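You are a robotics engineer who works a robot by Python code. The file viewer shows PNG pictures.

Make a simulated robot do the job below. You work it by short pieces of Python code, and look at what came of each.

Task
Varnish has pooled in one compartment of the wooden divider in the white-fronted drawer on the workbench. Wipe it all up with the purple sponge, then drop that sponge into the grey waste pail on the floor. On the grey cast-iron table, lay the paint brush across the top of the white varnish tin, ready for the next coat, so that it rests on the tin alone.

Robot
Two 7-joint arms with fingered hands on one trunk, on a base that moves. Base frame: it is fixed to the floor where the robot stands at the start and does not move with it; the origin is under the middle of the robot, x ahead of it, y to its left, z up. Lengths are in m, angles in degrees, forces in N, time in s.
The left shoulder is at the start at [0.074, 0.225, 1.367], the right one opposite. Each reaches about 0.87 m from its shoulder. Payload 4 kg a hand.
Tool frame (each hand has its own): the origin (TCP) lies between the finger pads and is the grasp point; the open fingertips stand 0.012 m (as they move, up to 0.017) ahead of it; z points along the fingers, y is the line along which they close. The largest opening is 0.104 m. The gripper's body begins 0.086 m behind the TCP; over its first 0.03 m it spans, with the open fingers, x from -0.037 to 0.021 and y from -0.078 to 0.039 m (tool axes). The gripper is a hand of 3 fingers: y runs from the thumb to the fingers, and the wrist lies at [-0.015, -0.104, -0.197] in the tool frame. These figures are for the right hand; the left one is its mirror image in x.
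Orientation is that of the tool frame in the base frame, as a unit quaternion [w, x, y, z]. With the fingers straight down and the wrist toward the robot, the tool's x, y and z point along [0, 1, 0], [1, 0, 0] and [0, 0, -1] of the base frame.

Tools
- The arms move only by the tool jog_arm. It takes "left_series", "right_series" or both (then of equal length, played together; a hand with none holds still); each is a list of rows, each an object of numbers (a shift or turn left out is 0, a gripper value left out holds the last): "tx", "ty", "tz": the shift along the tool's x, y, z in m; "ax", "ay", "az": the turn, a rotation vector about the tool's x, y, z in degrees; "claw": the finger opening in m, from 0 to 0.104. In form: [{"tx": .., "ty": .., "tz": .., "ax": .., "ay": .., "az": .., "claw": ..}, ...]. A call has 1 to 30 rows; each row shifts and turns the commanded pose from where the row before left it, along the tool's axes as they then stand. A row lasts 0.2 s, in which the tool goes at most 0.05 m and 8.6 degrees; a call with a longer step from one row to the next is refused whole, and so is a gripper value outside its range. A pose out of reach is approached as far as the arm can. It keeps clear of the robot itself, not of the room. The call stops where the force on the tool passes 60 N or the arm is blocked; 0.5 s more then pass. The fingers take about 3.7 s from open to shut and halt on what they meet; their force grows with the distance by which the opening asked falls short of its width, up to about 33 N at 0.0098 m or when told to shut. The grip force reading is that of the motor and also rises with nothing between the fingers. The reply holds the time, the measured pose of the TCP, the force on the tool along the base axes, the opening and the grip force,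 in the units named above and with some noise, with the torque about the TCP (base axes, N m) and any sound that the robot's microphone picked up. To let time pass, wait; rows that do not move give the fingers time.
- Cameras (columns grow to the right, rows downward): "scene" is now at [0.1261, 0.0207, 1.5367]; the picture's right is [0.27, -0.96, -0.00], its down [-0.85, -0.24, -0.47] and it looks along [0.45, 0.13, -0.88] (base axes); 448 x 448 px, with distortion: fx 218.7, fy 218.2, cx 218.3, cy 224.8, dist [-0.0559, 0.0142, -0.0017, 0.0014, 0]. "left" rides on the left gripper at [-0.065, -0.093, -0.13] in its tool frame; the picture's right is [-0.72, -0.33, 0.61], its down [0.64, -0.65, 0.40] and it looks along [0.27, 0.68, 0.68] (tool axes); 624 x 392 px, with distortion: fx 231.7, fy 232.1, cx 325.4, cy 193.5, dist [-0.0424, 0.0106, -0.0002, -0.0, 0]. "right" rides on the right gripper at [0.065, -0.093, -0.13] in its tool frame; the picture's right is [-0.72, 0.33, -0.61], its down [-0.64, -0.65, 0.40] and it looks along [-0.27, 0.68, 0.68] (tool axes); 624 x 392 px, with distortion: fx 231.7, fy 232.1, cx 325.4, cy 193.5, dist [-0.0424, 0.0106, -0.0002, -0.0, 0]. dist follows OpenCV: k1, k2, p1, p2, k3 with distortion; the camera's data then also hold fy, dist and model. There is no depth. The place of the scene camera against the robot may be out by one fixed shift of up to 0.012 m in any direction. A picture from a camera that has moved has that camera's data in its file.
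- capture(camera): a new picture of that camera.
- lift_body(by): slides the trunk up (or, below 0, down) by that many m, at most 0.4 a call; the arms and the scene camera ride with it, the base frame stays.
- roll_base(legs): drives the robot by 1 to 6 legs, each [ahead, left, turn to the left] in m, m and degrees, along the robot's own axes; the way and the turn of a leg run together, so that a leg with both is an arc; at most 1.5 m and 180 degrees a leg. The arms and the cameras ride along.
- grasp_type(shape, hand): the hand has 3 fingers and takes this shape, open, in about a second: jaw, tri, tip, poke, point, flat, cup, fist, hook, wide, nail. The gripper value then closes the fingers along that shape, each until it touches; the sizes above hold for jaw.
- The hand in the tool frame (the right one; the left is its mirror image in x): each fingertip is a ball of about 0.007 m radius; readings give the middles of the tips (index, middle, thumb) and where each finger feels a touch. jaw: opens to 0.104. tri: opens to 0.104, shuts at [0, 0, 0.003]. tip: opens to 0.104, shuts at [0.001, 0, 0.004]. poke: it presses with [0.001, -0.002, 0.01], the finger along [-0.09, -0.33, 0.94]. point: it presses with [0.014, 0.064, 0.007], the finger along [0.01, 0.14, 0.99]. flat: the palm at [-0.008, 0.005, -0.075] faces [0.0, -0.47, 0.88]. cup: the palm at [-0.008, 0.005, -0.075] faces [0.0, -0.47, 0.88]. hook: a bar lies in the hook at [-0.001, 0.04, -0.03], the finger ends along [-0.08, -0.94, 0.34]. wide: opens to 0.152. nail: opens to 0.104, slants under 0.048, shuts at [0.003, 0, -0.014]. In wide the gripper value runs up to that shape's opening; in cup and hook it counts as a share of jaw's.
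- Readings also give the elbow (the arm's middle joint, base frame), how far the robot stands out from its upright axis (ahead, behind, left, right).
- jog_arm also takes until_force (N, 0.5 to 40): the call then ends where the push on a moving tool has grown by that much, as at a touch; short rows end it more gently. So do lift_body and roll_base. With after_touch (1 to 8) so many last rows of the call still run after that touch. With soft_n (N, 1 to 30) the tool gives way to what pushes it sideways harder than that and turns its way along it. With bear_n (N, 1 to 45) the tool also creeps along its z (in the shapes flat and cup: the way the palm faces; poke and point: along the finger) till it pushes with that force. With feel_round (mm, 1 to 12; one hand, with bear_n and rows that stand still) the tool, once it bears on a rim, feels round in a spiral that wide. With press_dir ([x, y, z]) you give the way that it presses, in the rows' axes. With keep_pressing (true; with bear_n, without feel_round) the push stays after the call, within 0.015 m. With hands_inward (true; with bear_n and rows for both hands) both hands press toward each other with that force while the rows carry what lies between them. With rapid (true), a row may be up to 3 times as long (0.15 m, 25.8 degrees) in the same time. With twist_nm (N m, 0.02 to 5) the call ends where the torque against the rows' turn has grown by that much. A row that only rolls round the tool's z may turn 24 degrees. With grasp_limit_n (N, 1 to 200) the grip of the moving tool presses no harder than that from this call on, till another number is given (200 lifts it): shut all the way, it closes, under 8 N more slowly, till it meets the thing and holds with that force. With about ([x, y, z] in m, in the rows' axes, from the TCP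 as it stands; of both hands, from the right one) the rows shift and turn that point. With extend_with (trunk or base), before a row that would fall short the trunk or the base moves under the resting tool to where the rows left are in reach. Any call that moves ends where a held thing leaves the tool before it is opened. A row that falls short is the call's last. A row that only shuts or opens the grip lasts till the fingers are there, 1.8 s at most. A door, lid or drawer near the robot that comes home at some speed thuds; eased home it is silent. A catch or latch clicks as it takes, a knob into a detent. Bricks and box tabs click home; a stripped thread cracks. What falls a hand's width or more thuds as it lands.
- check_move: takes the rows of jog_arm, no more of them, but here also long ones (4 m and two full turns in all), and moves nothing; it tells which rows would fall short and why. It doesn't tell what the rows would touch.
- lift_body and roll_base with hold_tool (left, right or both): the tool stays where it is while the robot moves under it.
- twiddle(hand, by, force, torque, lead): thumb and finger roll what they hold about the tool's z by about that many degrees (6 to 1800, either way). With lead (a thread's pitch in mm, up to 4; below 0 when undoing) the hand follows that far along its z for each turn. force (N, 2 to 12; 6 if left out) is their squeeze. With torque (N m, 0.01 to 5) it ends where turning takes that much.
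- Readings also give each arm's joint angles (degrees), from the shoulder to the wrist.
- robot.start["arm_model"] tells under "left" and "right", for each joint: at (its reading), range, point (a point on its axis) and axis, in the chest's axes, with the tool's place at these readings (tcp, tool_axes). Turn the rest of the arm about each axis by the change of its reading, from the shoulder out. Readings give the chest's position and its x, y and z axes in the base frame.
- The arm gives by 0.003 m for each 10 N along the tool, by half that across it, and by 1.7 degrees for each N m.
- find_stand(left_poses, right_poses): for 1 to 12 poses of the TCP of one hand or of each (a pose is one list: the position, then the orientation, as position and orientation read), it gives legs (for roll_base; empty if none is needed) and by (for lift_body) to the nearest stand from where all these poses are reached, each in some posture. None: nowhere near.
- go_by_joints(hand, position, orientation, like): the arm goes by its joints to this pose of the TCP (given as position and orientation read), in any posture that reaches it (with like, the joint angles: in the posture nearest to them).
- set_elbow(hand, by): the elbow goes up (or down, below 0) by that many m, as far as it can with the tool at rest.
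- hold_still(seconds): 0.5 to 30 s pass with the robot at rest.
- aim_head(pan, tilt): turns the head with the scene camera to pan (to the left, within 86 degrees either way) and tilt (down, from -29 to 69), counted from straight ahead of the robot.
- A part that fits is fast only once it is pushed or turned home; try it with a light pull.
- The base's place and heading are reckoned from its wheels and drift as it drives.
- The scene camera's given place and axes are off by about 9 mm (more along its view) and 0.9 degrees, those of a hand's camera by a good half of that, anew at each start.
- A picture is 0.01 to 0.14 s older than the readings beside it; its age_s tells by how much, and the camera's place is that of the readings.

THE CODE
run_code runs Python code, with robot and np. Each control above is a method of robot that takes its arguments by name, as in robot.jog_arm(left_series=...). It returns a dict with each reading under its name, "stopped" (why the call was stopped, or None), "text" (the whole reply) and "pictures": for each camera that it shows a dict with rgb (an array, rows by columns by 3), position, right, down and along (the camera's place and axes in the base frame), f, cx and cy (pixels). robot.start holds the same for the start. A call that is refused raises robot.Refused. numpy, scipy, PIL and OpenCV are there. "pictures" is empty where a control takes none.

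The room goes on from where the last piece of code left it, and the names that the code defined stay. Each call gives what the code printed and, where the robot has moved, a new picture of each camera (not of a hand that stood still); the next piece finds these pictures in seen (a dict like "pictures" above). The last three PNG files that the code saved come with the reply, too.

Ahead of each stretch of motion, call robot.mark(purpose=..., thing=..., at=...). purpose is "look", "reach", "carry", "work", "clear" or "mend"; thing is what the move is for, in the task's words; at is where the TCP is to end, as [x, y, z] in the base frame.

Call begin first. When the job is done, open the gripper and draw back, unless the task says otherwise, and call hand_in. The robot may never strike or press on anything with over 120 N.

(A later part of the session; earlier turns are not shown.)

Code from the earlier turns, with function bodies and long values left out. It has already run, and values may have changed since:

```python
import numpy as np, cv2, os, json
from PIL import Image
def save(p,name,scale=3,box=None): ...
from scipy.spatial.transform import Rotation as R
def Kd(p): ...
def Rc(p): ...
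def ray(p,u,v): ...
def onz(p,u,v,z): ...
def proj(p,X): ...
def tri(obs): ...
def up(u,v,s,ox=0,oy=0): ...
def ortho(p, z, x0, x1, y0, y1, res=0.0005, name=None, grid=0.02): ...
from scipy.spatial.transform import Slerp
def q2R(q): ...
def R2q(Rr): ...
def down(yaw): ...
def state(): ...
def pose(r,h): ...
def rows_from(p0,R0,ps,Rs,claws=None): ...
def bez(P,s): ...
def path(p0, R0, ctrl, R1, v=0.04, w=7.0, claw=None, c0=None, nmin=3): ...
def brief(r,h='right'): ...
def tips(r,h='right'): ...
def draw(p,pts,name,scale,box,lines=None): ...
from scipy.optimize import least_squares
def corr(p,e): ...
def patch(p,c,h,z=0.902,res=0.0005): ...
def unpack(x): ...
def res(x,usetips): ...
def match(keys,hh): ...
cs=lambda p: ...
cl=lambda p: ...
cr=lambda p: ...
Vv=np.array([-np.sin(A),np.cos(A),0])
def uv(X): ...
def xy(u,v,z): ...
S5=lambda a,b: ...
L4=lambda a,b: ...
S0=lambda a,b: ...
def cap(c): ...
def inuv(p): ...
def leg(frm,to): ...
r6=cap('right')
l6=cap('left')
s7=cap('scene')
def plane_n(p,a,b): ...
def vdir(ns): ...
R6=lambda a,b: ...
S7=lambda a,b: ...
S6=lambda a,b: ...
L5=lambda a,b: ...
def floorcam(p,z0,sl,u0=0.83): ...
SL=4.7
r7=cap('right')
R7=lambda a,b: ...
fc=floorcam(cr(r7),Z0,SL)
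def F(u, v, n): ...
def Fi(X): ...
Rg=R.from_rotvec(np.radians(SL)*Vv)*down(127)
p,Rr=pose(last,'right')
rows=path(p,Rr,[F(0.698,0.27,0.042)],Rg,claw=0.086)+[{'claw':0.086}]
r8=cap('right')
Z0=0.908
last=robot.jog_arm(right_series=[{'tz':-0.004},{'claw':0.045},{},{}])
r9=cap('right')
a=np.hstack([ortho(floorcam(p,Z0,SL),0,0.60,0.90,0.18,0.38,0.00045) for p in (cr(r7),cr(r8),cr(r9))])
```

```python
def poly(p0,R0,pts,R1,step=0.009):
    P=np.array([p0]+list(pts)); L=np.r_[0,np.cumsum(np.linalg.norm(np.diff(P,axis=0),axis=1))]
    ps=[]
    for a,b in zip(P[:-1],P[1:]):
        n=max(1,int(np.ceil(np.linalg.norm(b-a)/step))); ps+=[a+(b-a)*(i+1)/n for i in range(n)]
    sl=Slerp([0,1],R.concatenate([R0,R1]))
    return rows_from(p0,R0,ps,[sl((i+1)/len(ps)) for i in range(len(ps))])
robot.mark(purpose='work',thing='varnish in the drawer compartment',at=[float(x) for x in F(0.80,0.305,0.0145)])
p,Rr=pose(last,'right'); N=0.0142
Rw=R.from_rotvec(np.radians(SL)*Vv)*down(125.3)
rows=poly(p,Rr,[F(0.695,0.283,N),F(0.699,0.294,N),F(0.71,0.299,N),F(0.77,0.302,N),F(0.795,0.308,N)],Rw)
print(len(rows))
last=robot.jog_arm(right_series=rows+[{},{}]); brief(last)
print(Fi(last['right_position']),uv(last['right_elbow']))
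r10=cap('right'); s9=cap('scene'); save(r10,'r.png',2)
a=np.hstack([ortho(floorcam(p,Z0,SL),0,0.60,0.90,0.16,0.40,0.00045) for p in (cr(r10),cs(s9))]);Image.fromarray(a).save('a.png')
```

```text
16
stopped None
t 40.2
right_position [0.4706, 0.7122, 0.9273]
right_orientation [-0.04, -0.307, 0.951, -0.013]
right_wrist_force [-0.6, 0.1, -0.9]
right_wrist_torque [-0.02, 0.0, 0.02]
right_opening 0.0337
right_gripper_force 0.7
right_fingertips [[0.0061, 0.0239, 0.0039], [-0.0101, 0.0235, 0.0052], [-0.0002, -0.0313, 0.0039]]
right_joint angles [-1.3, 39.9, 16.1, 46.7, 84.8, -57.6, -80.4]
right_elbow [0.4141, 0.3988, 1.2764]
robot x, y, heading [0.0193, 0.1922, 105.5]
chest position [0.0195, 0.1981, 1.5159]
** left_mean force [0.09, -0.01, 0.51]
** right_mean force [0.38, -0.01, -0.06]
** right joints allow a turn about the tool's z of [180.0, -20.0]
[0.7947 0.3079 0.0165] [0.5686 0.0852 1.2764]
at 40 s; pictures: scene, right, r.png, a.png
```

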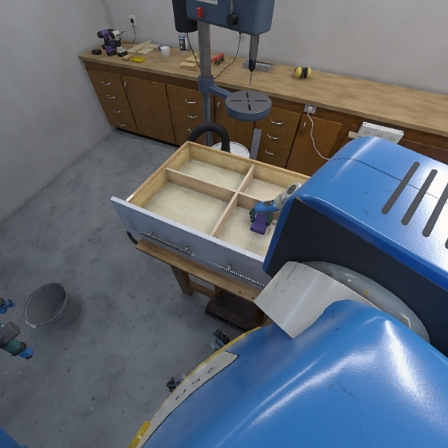

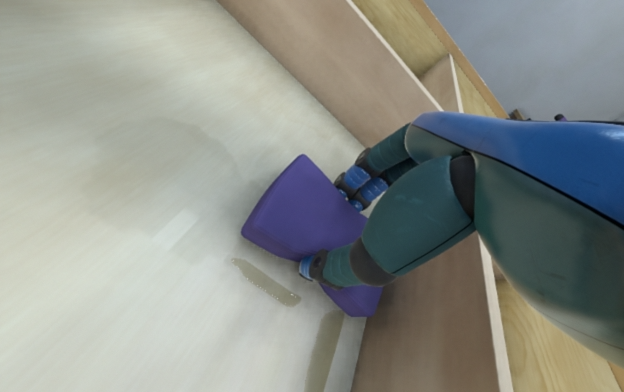

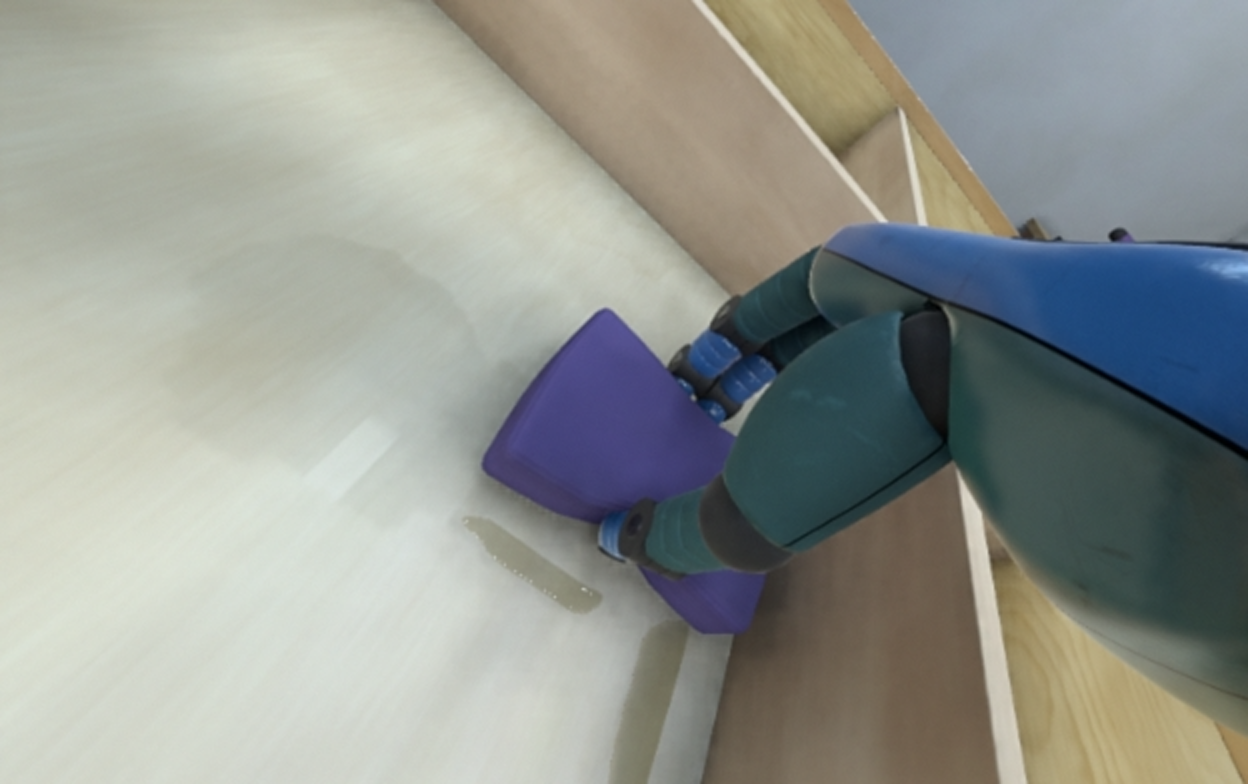

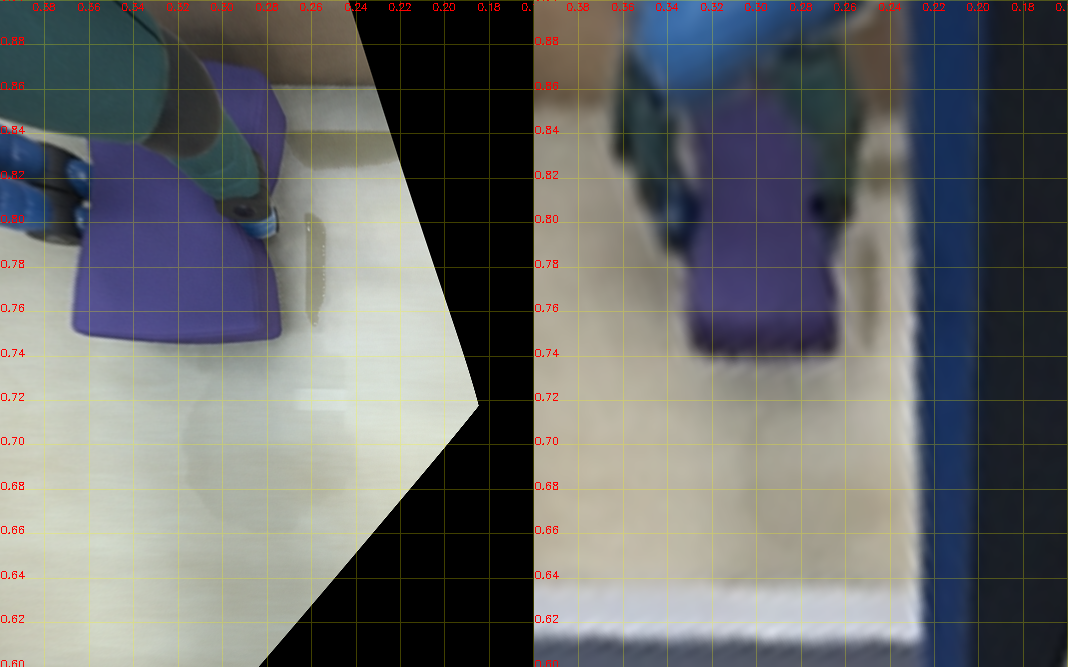

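```python
robot.mark(purpose='work',thing='varnish in the drawer compartment',at=[float(x) for x in F(0.795,0.232,0.014)])
p,Rr=pose(last,'right'); N=Fi(p)[2]
rows=poly(p,Rr,[F(0.797,0.312,N),F(0.797,0.306,N),F(0.796,0.232,N)],Rr,step=0.007)
last=robot.jog_arm(right_series=[{}]+rows+[{},{}],bear_n=2); brief(last)
print(Fi(last['right_position']),uv(last['right_elbow']))
def enh(im,g=4):
    f=im.astype('f4'); m=np.median(f.reshape(-1,3)[f.reshape(-1,3).min(1)>120],0); return np.clip((f-m)*g+150,0,255).astype('u1')
def avg(c,n=4):
    ps=[cap(c) for _ in range(n)]; q=dict(ps[0]); q['rgb']=np.mean([p['rgb'] for p in ps],0).round().astype('u1'); return q
def lookfloor():
    a=avg('right'); b=avg('scene'); save(a,'r.png',2)
    o=[ortho(floorcam(p,Z0,SL),0,0.60,0.90,0.16,0.38,0.00045,grid=g) for p,g in ((cr(a),.02),(cr(a),0),(cs(b),.02))]
    Image.fromarray(np.hstack([o[0],enh(o[1]),o[2]])).save('a.png'); return a,b
r11,s10=lookfloor()
```

```text
stopped None
t 43.6
right_position [0.5149, 0.6515, 0.9248]
right_orientation [-0.041, -0.306, 0.951, -0.012]
right_wrist_force [-0.7, 0.2, 2.4]
right_wrist_torque [0.03, 0.03, 0.0]
right_opening 0.0353
right_gripper_force 0.9
right_fingertips [[0.0061, 0.0239, 0.0039], [-0.0101, 0.0235, 0.0052], [0.0002, -0.0302, 0.0022]]
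right_joint angles [-8.4, 40.6, 21.2, 46.6, 89.0, -60.8, -87.7]
right_elbow [0.4298, 0.3593, 1.2795]
robot x, y, heading [0.0193, 0.1922, 105.5]
chest position [0.019, 0.1976, 1.5159]
** left_mean force [-0.29, 0.04, 0.04]
** right_mean force [-0.4, 0.85, 2.32]
** right_touch [None, [-0.0122, 0.021, 0.0127], None]
** right joints allow a turn about the tool's z of [190.0, -20.0]
[0.7958 0.2328 0.014 ] [0.5585 0.0439 1.2795]
at 44 s; pictures: scene, right, r.png, a.png
```

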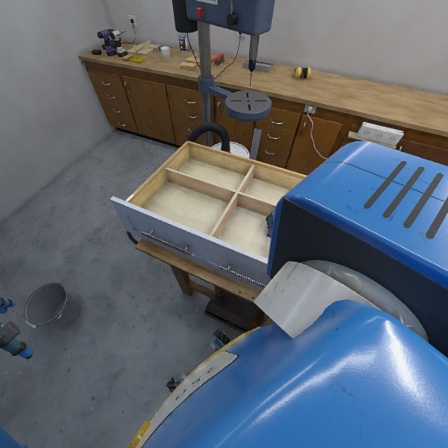

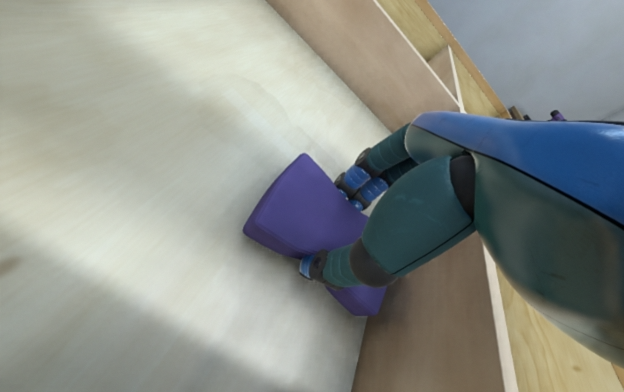

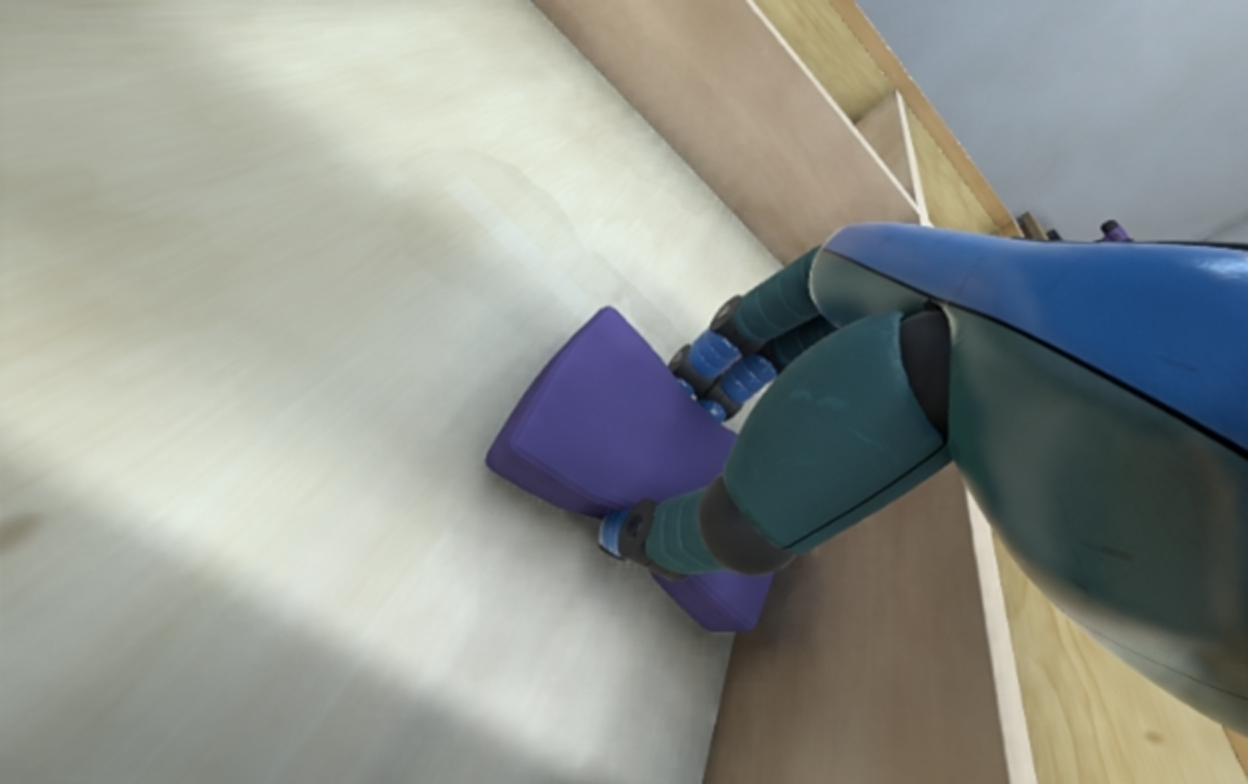

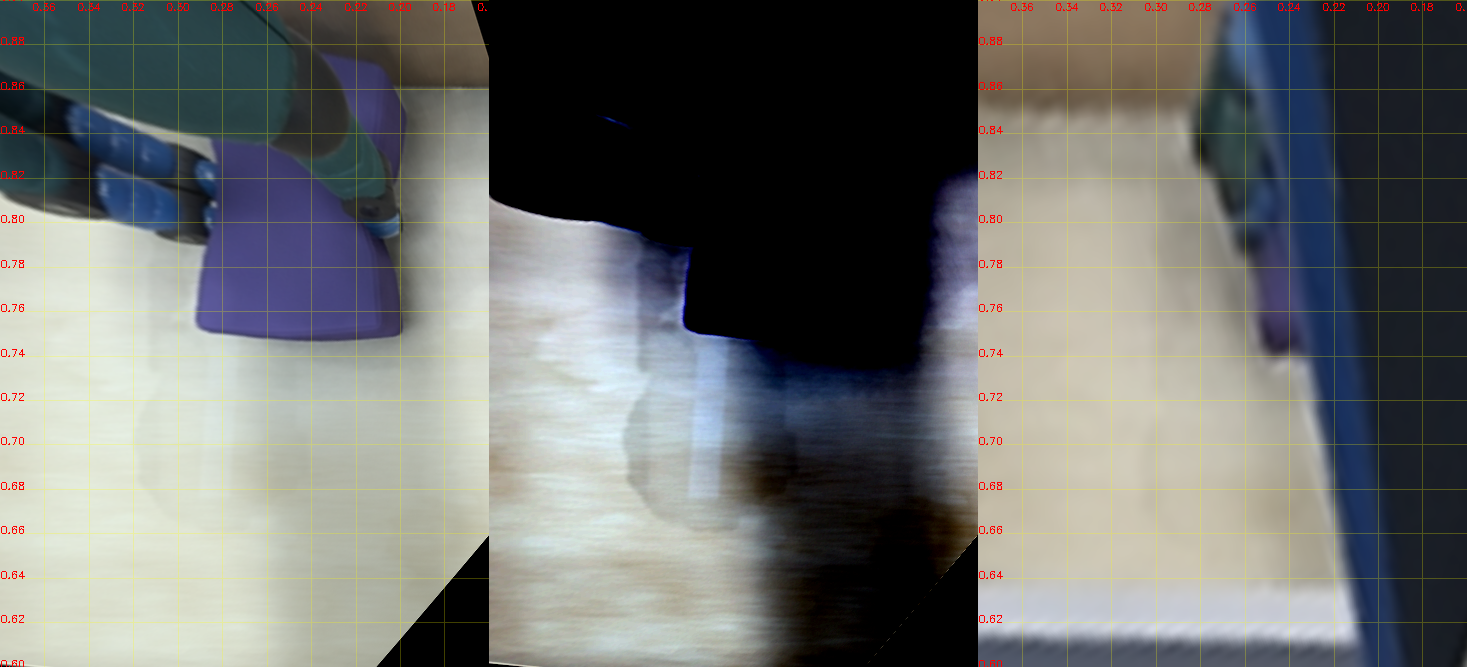

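```python
robot.mark(purpose='work',thing='varnish in the drawer compartment',at=[float(x) for x in F(0.796,0.305,0.014)])
p,Rr=pose(last,'right'); N=Fi(p)[2]
rows=poly(p,Rr,[F(0.786,0.248,N),F(0.77,0.258,N),F(0.692,0.262,N-.001),F(0.684,0.279,N-.001),F(0.692,0.296,N-.001),F(0.796,0.308,N)],Rr,step=0.0105)
print(len(rows))
last=robot.jog_arm(right_series=rows+[{},{}],bear_n=2); brief(last)
print(Fi(last['right_position']),uv(last['right_elbow']))
r12,s11=lookfloor()
def enh2(p):
    o=ortho(floorcam(cr(p),Z0,SL),0,0.62,0.88,0.19,0.37,0.0004,grid=0).astype('f4')
    m=o[450:600,50:350].mean((0,1)); return np.clip((o/m-1)*800+140,0,255).astype('u1')
Image.fromarray(np.hstack([enh2(r10),enh2(r12)])).save('b.png')
```

```text
26
stopped None
t 49.4
right_position [0.4732, 0.7111, 0.9242]
right_orientation [-0.041, -0.307, 0.951, -0.012]
right_wrist_force [-0.2, -0.7, 1.4]
right_wrist_torque [0.03, -0.02, 0.01]
right_opening 0.0353
right_gripper_force 0.7
right_fingertips [[0.0061, 0.0239, 0.0039], [-0.0108, 0.0221, 0.0045], [0.0002, -0.0302, 0.0022]]
right_joint angles [-0.3, 39.5, 17.3, 44.5, 84.1, -58.2, -82.2]
right_elbow [0.4113, 0.4033, 1.2763]
robot x, y, heading [0.0193, 0.1922, 105.5]
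chest position [0.018, 0.1964, 1.5165]
** left_mean force [0.14, -0.1, 0.29]
** right_mean force [-0.54, -0.37, 1.88]
** right_touch [None, [-0.0119, 0.02, 0.0122], None]
** right joints allow a turn about the tool's z of [180.0, -10.0]
[0.7964 0.3055 0.0135] [0.5689 0.0905 1.2763]
at 49 s; pictures: scene, right, r.png, a.png, b.png
```

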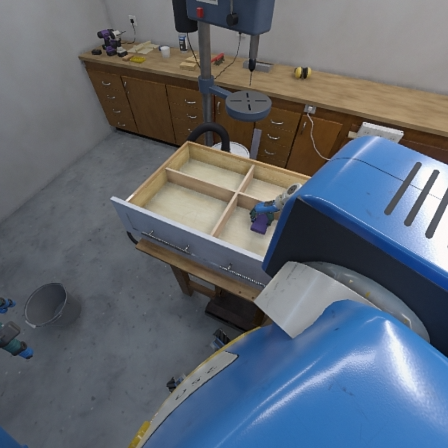

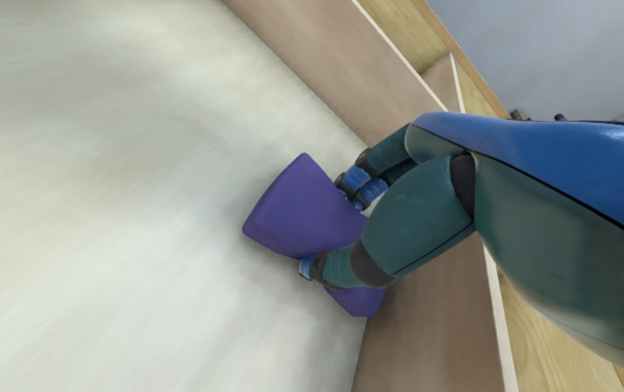

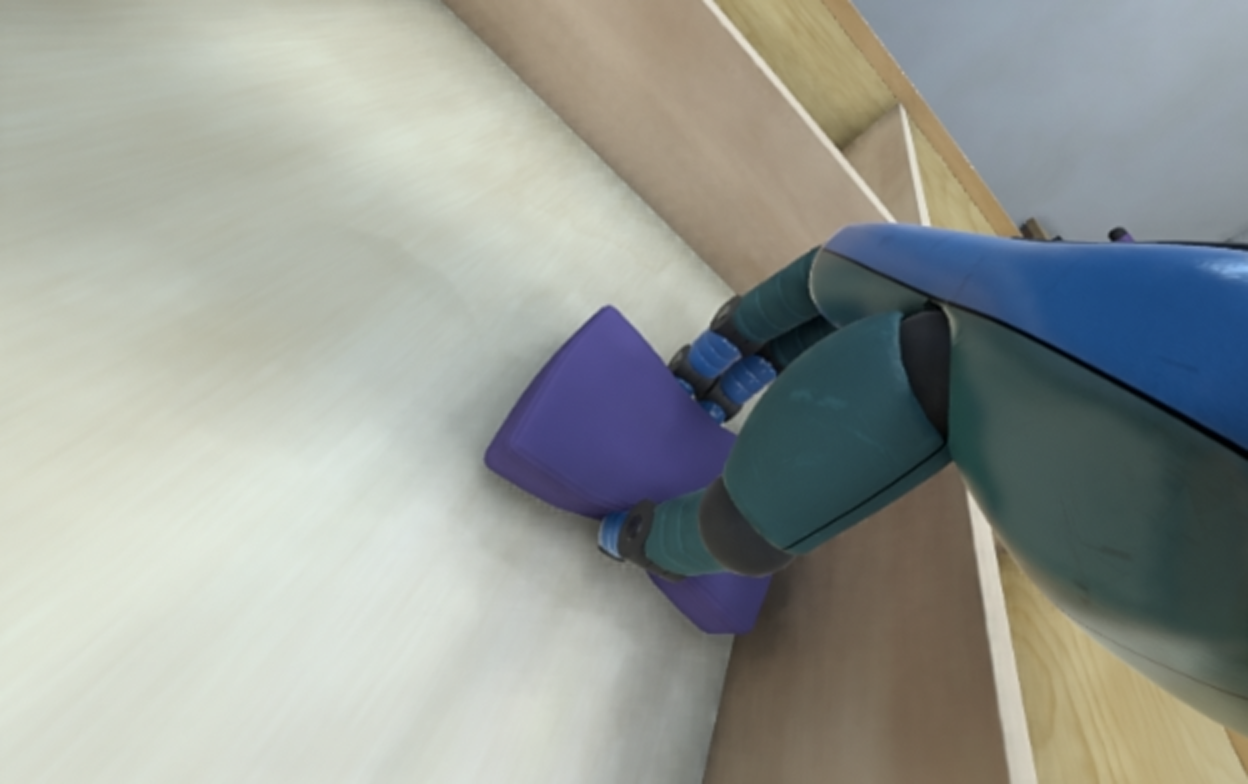

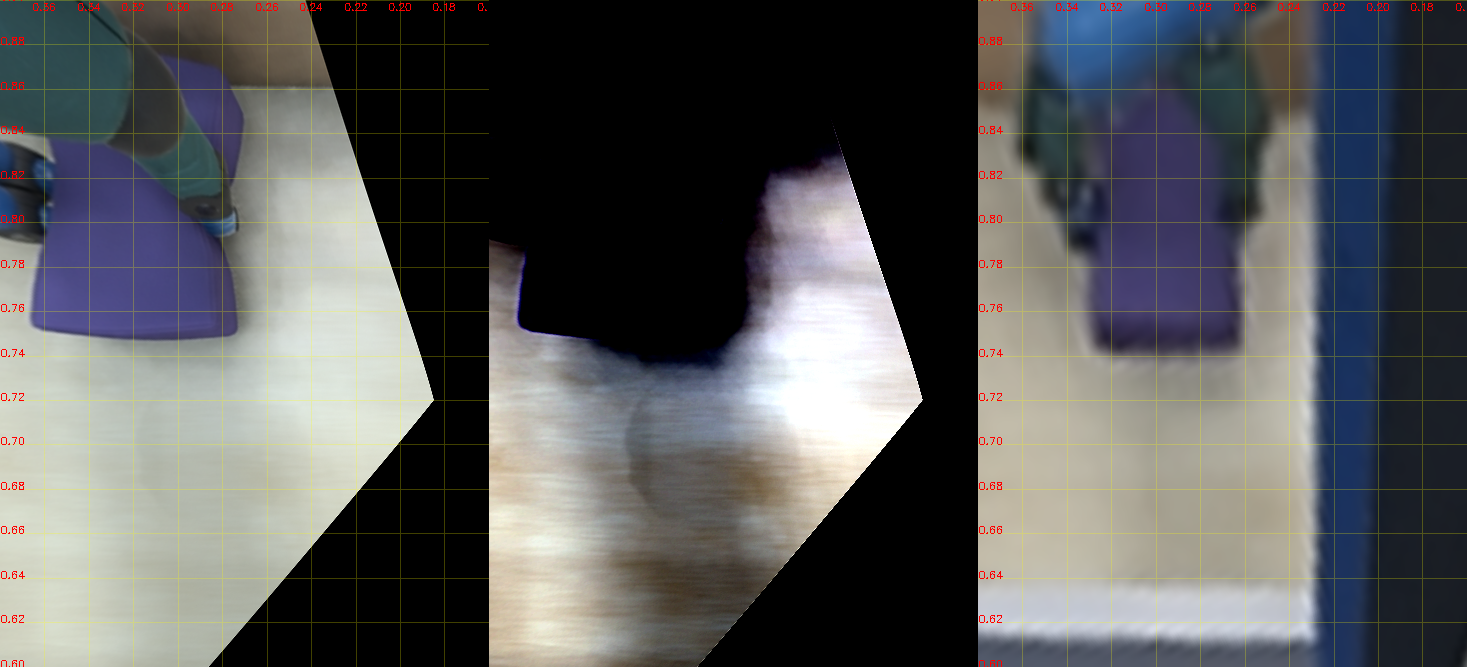

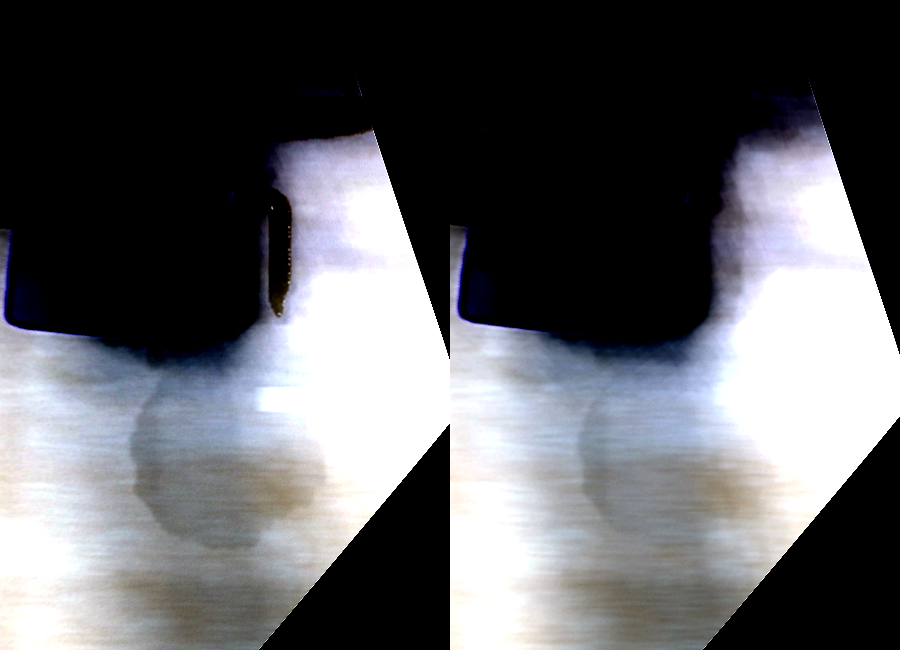

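```python
robot.mark(purpose='carry',thing='purple sponge',at=[-0.80,1.21,0.33])
p,Rr=pose(last,'right')
rows=path(p,Rr,[F(0.79,0.305,0.06),xy(0.73,0.30,1.0)],Rr,v=0.022)
last=robot.jog_arm(right_series=rows); brief(last)
r13,s12=lookfloor()
```

```text
stopped None
t 51.6
right_position [0.4212, 0.6683, 0.9999]
right_orientation [-0.041, -0.307, 0.951, -0.013]
right_wrist_force [-0.4, 0.1, -0.1]
right_wrist_torque [-0.02, 0.02, -0.02]
right_opening 0.0353
right_gripper_force 1.0
right_fingertips [[0.0061, 0.0239, 0.0039], [-0.0109, 0.0229, 0.0048], [0.0002, -0.0302, 0.0022]]
right_joint angles [-19.8, 39.1, 17.9, 83.3, 78.0, -57.7, -56.5]
right_elbow [0.437, 0.3006, 1.2832]
robot x, y, heading [0.0193, 0.1922, 105.5]
chest position [0.0186, 0.1965, 1.5158]
** right joints allow a turn about the tool's z of [260.0, -140.0]
at 52 s; pictures: scene, right, r.png, a.png
```

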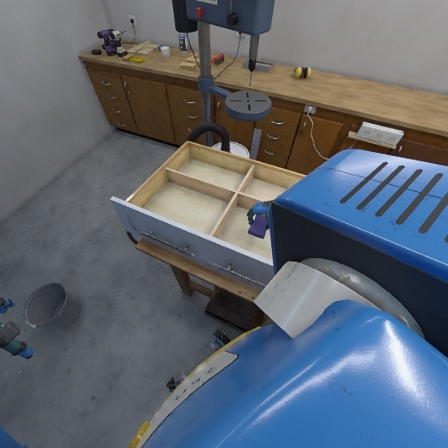

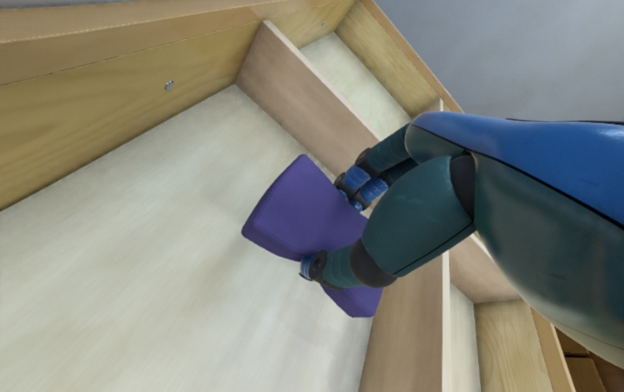

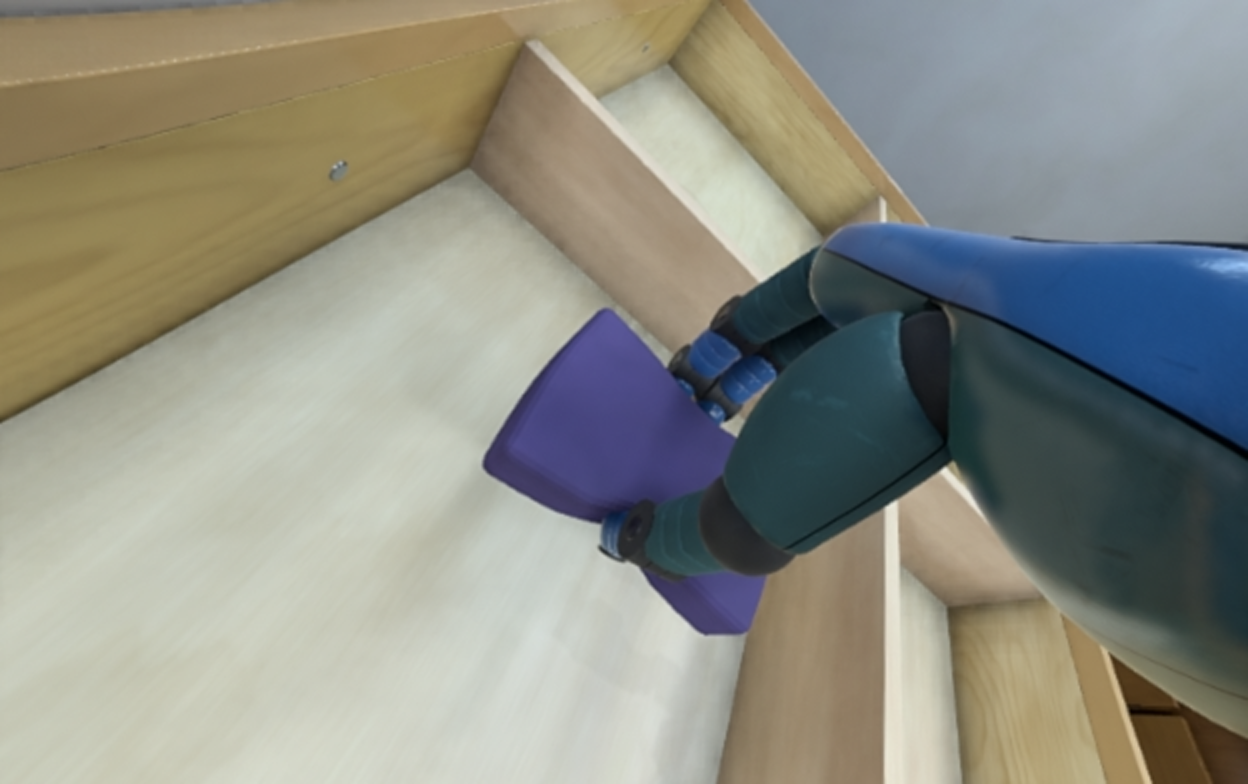

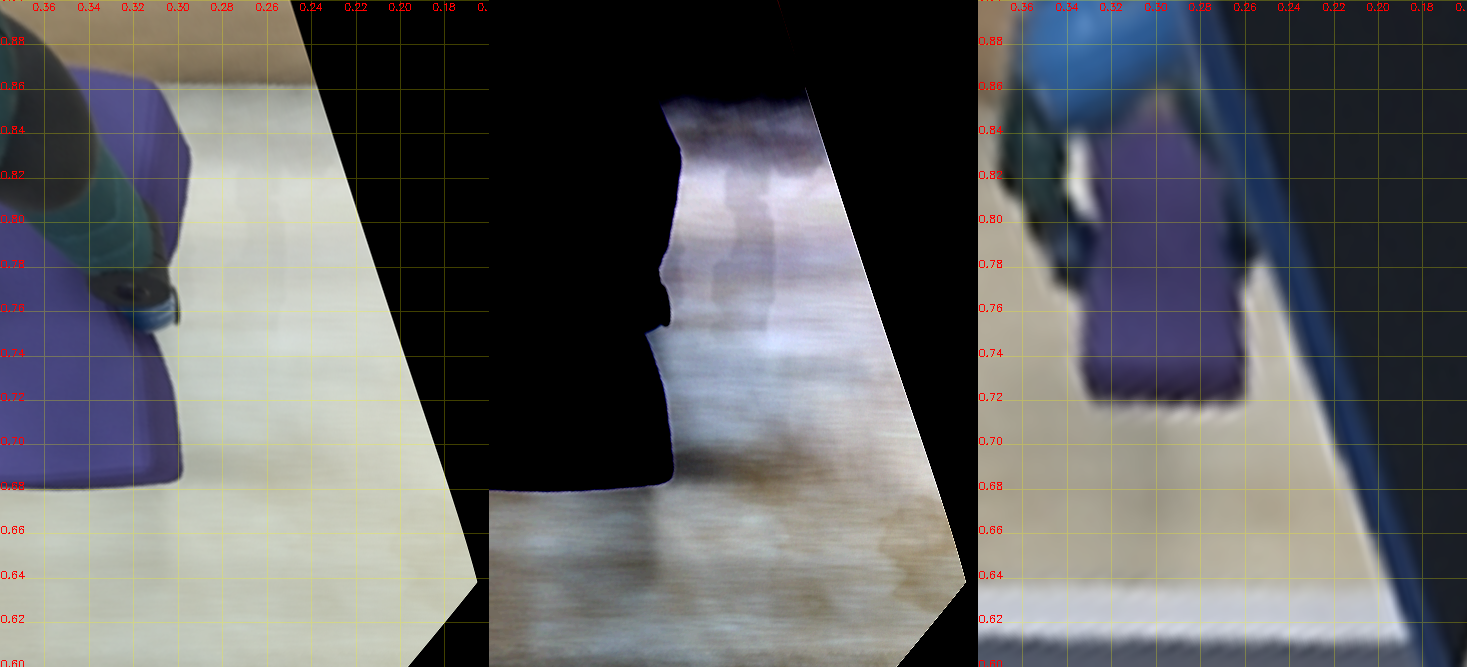

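```python
p,Rr=pose(last,'right')
rows=path(p,Rr,[xy(0.70,0.285,1.09),xy(0.655,0.272,1.15)],down(124),v=0.035)
last=robot.jog_arm(right_series=rows); brief(last)
r14=avg('right'); s13=avg('scene'); save(r14,'r.png',2); save(s13,'s.png',7,(150,130,330,290))
a=np.hstack([ortho(floorcam(p,Z0,SL),0,0.54,0.90,0.09,0.46,0.00055,grid=0.05) for p in (cr(r6),cr(r14))]);Image.fromarray(a).save('a.png')
```

```text
stopped None
t 53.5
right_position [0.3767, 0.6015, 1.1489]
right_orientation [0.001, -0.289, 0.957, 0.0]
right_wrist_force [0.8, 0.6, -0.5]
right_wrist_torque [0.0, 0.01, 0.02]
right_opening 0.0353
right_gripper_force 0.8
right_fingertips [[0.0061, 0.0239, 0.0039], [-0.0109, 0.0229, 0.0048], [0.0002, -0.0302, 0.0022]]
right_joint angles [-41.0, 40.9, 29.9, 123.4, 70.9, -61.5, -30.4]
right_elbow [0.4599, 0.1983, 1.3384]
robot x, y, heading [0.0193, 0.1922, 105.5]
chest position [0.0182, 0.1961, 1.5158]
** right joints allow a turn about the tool's z of [150.0, -190.0]
at 54 s; pictures: scene, right, r.png, s.png, a.png
```

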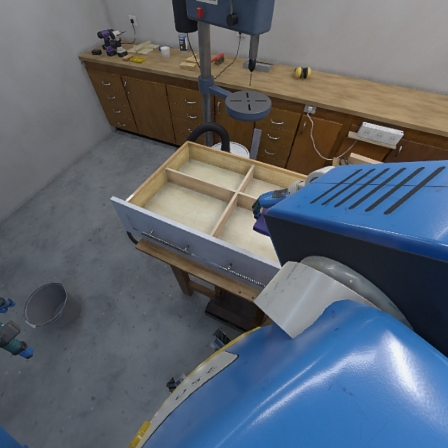

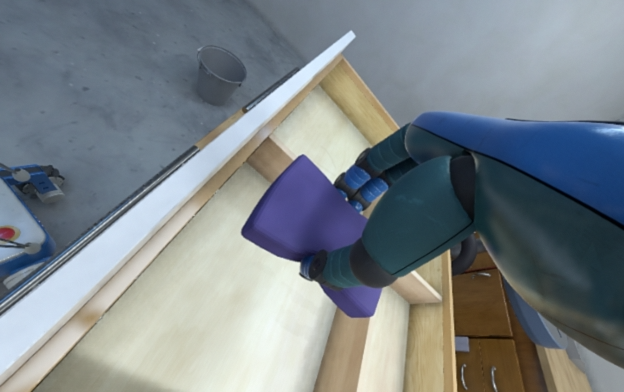

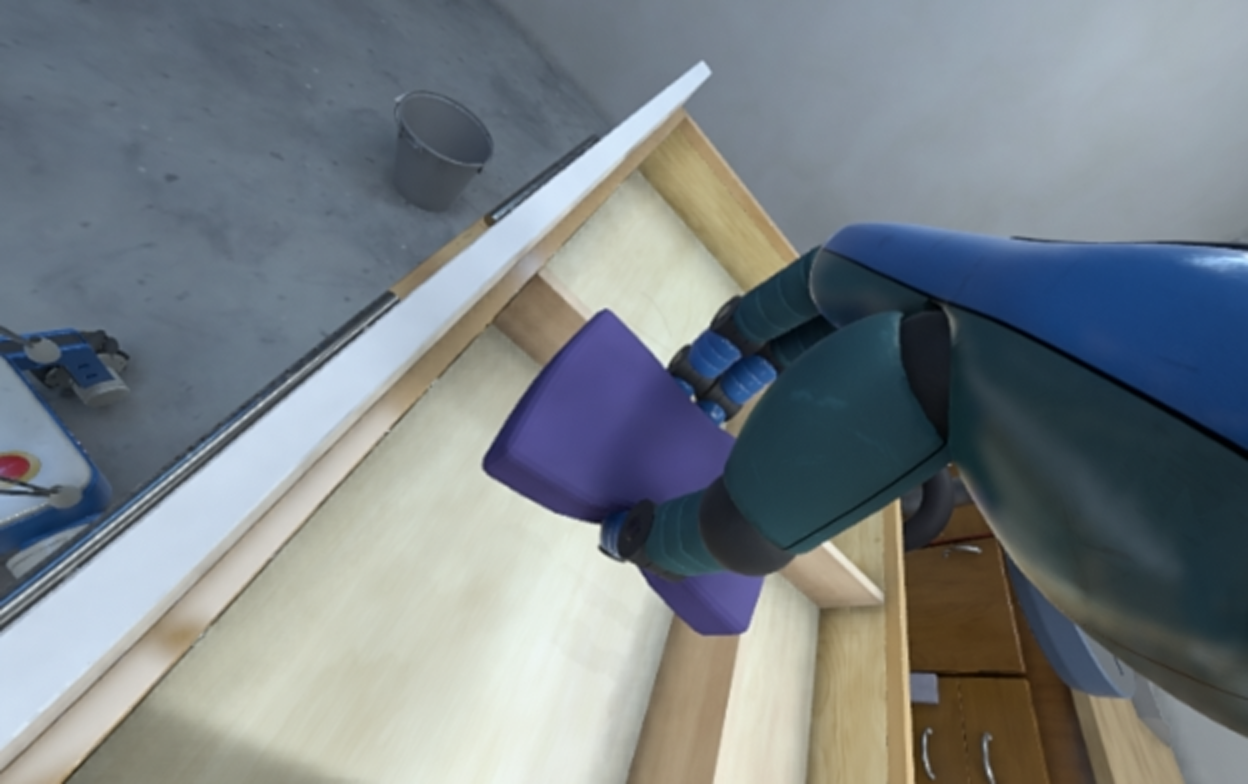

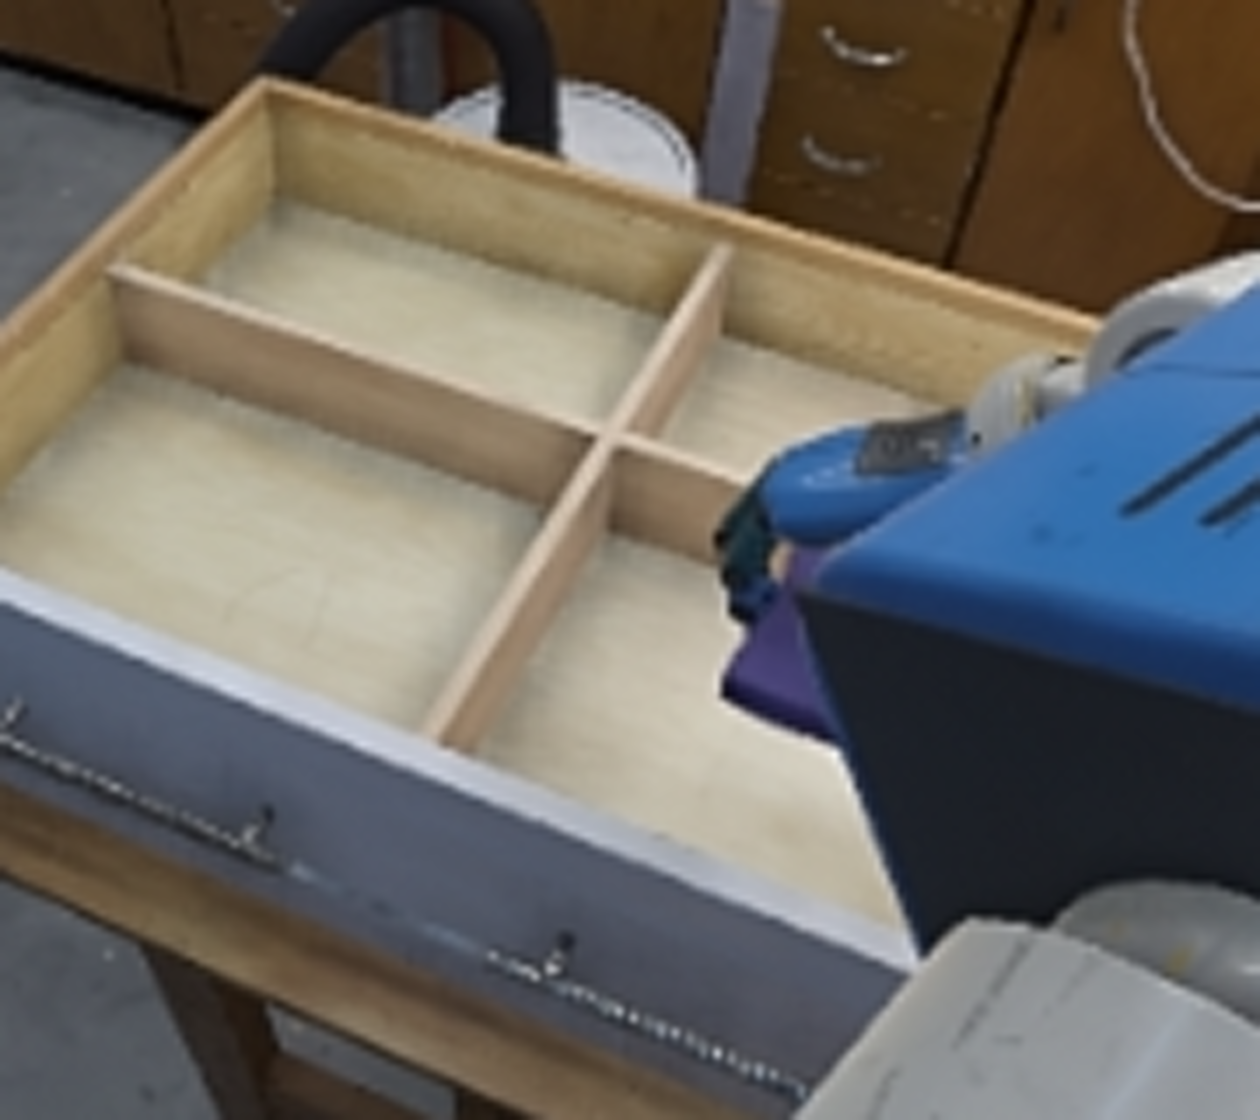

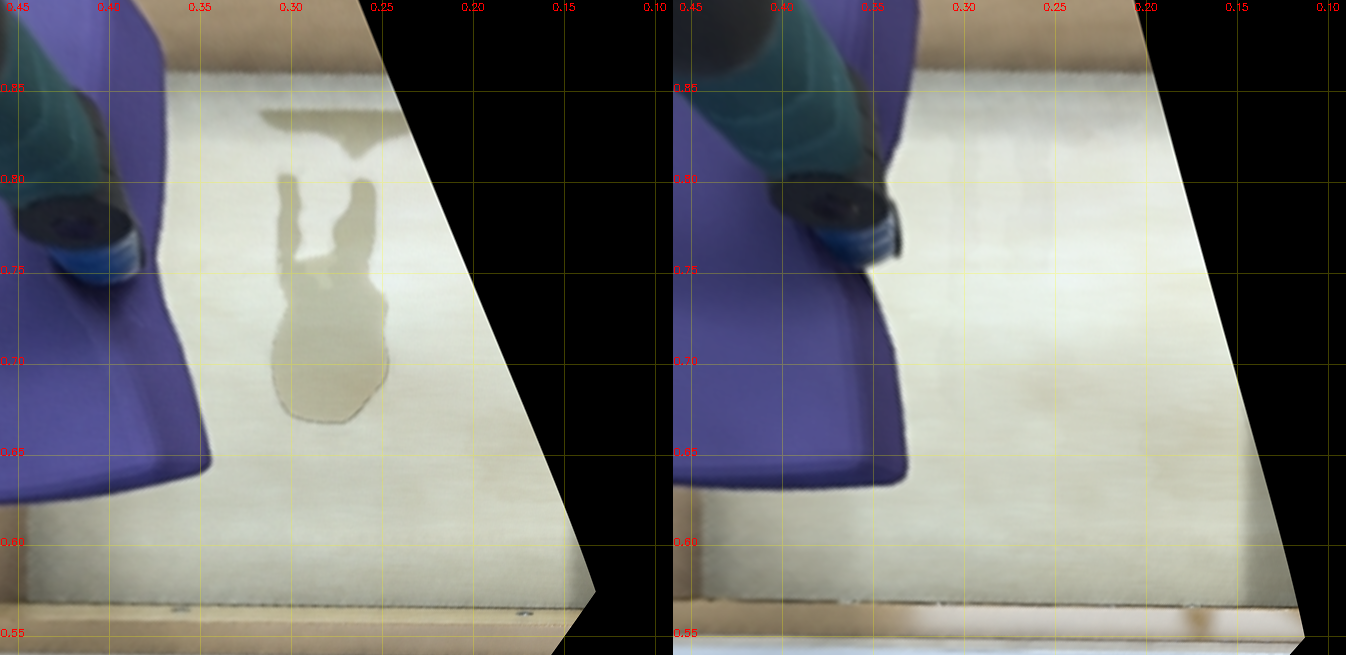

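```python
rimobs=[(cs(s7),up(*q,3)) for q in [(80,930),(100,882),(150,851),(190,865),(199,895),(170,950),(120,977),(88,962)]]+\
 [(cr(r14),up(*q,2)) for q in [(398,110),(415,92),(455,100),(490,140),(478,165),(440,158),(410,135)]]+\
 [(cl(l6),up(*q,2)) for q in [(661,440),(675,408),(705,396),(730,425),(718,460),(690,479)]]
def rr(x): return [np.linalg.norm(onz(p,*q,x[2])[:2]-x[:2])-x[3] for p,q in rimobs]
f2=least_squares(rr,[-.8,1.2,.25,.13]);print(f2.x,f2.fun)
PAIL=f2.x.copy()
hd=135; g=PAIL[:2]-R.from_euler('z',hd,degrees=True).apply([0.55,-0.2,0])[:2]
L=leg(last['robot x, y, heading'],[g[0],g[1],hd]);print(L,g)
assert np.linalg.norm(PAIL[:2]-[-.8,1.21])<0.08
robot.mark(purpose='carry',thing='purple sponge',at=[float(PAIL[0]),float(PAIL[1]),0.29])
robot.aim_head(pan=-15,tilt=60)
last=robot.roll_base(legs=[L]); brief(last)
r15=cap('right'); s14=cap('scene'); l14=cap('left'); save(s14,'s.png',3)
```

```text
[-0.7932  1.2204  0.2558  0.1372] [-0.0096 -0.0072 -0.0058 -0.0105 -0.0034  0.0074  0.0147  0.0004 -0.0016 -0.0032  0.0107  0.0022  0.0056  0.0048  0.0014 -0.0063  0.0093  0.0083
 -0.0029 -0.0106 -0.0038]
[0.7226256841548396, 0.23990987339924064, 29.500000000000004] [-0.5457  0.69  ]
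stopped None
t 59.6
right_position [-0.4244, 1.2334, 1.15]
right_orientation [0.001, -0.518, 0.855, 0.001]
right_wrist_force [-0.4, -0.6, 0.0]
right_wrist_torque [-0.01, 0.03, 0.0]
right_opening 0.0353
right_gripper_force 0.4
right_fingertips [[0.0061, 0.0239, 0.0039], [-0.0109, 0.0229, 0.0048], [0.0002, -0.0302, 0.0022]]
right_joint angles [-40.9, 41.0, 29.9, 123.4, 70.9, -61.5, -30.4]
right_elbow [-0.1536, 0.9248, 1.3419]
robot x, y, heading [-0.54, 0.7079, 134.1]
chest position [-0.5415, 0.7061, 1.5173]
at 60 s; pictures: scene, right, left, s.png
```

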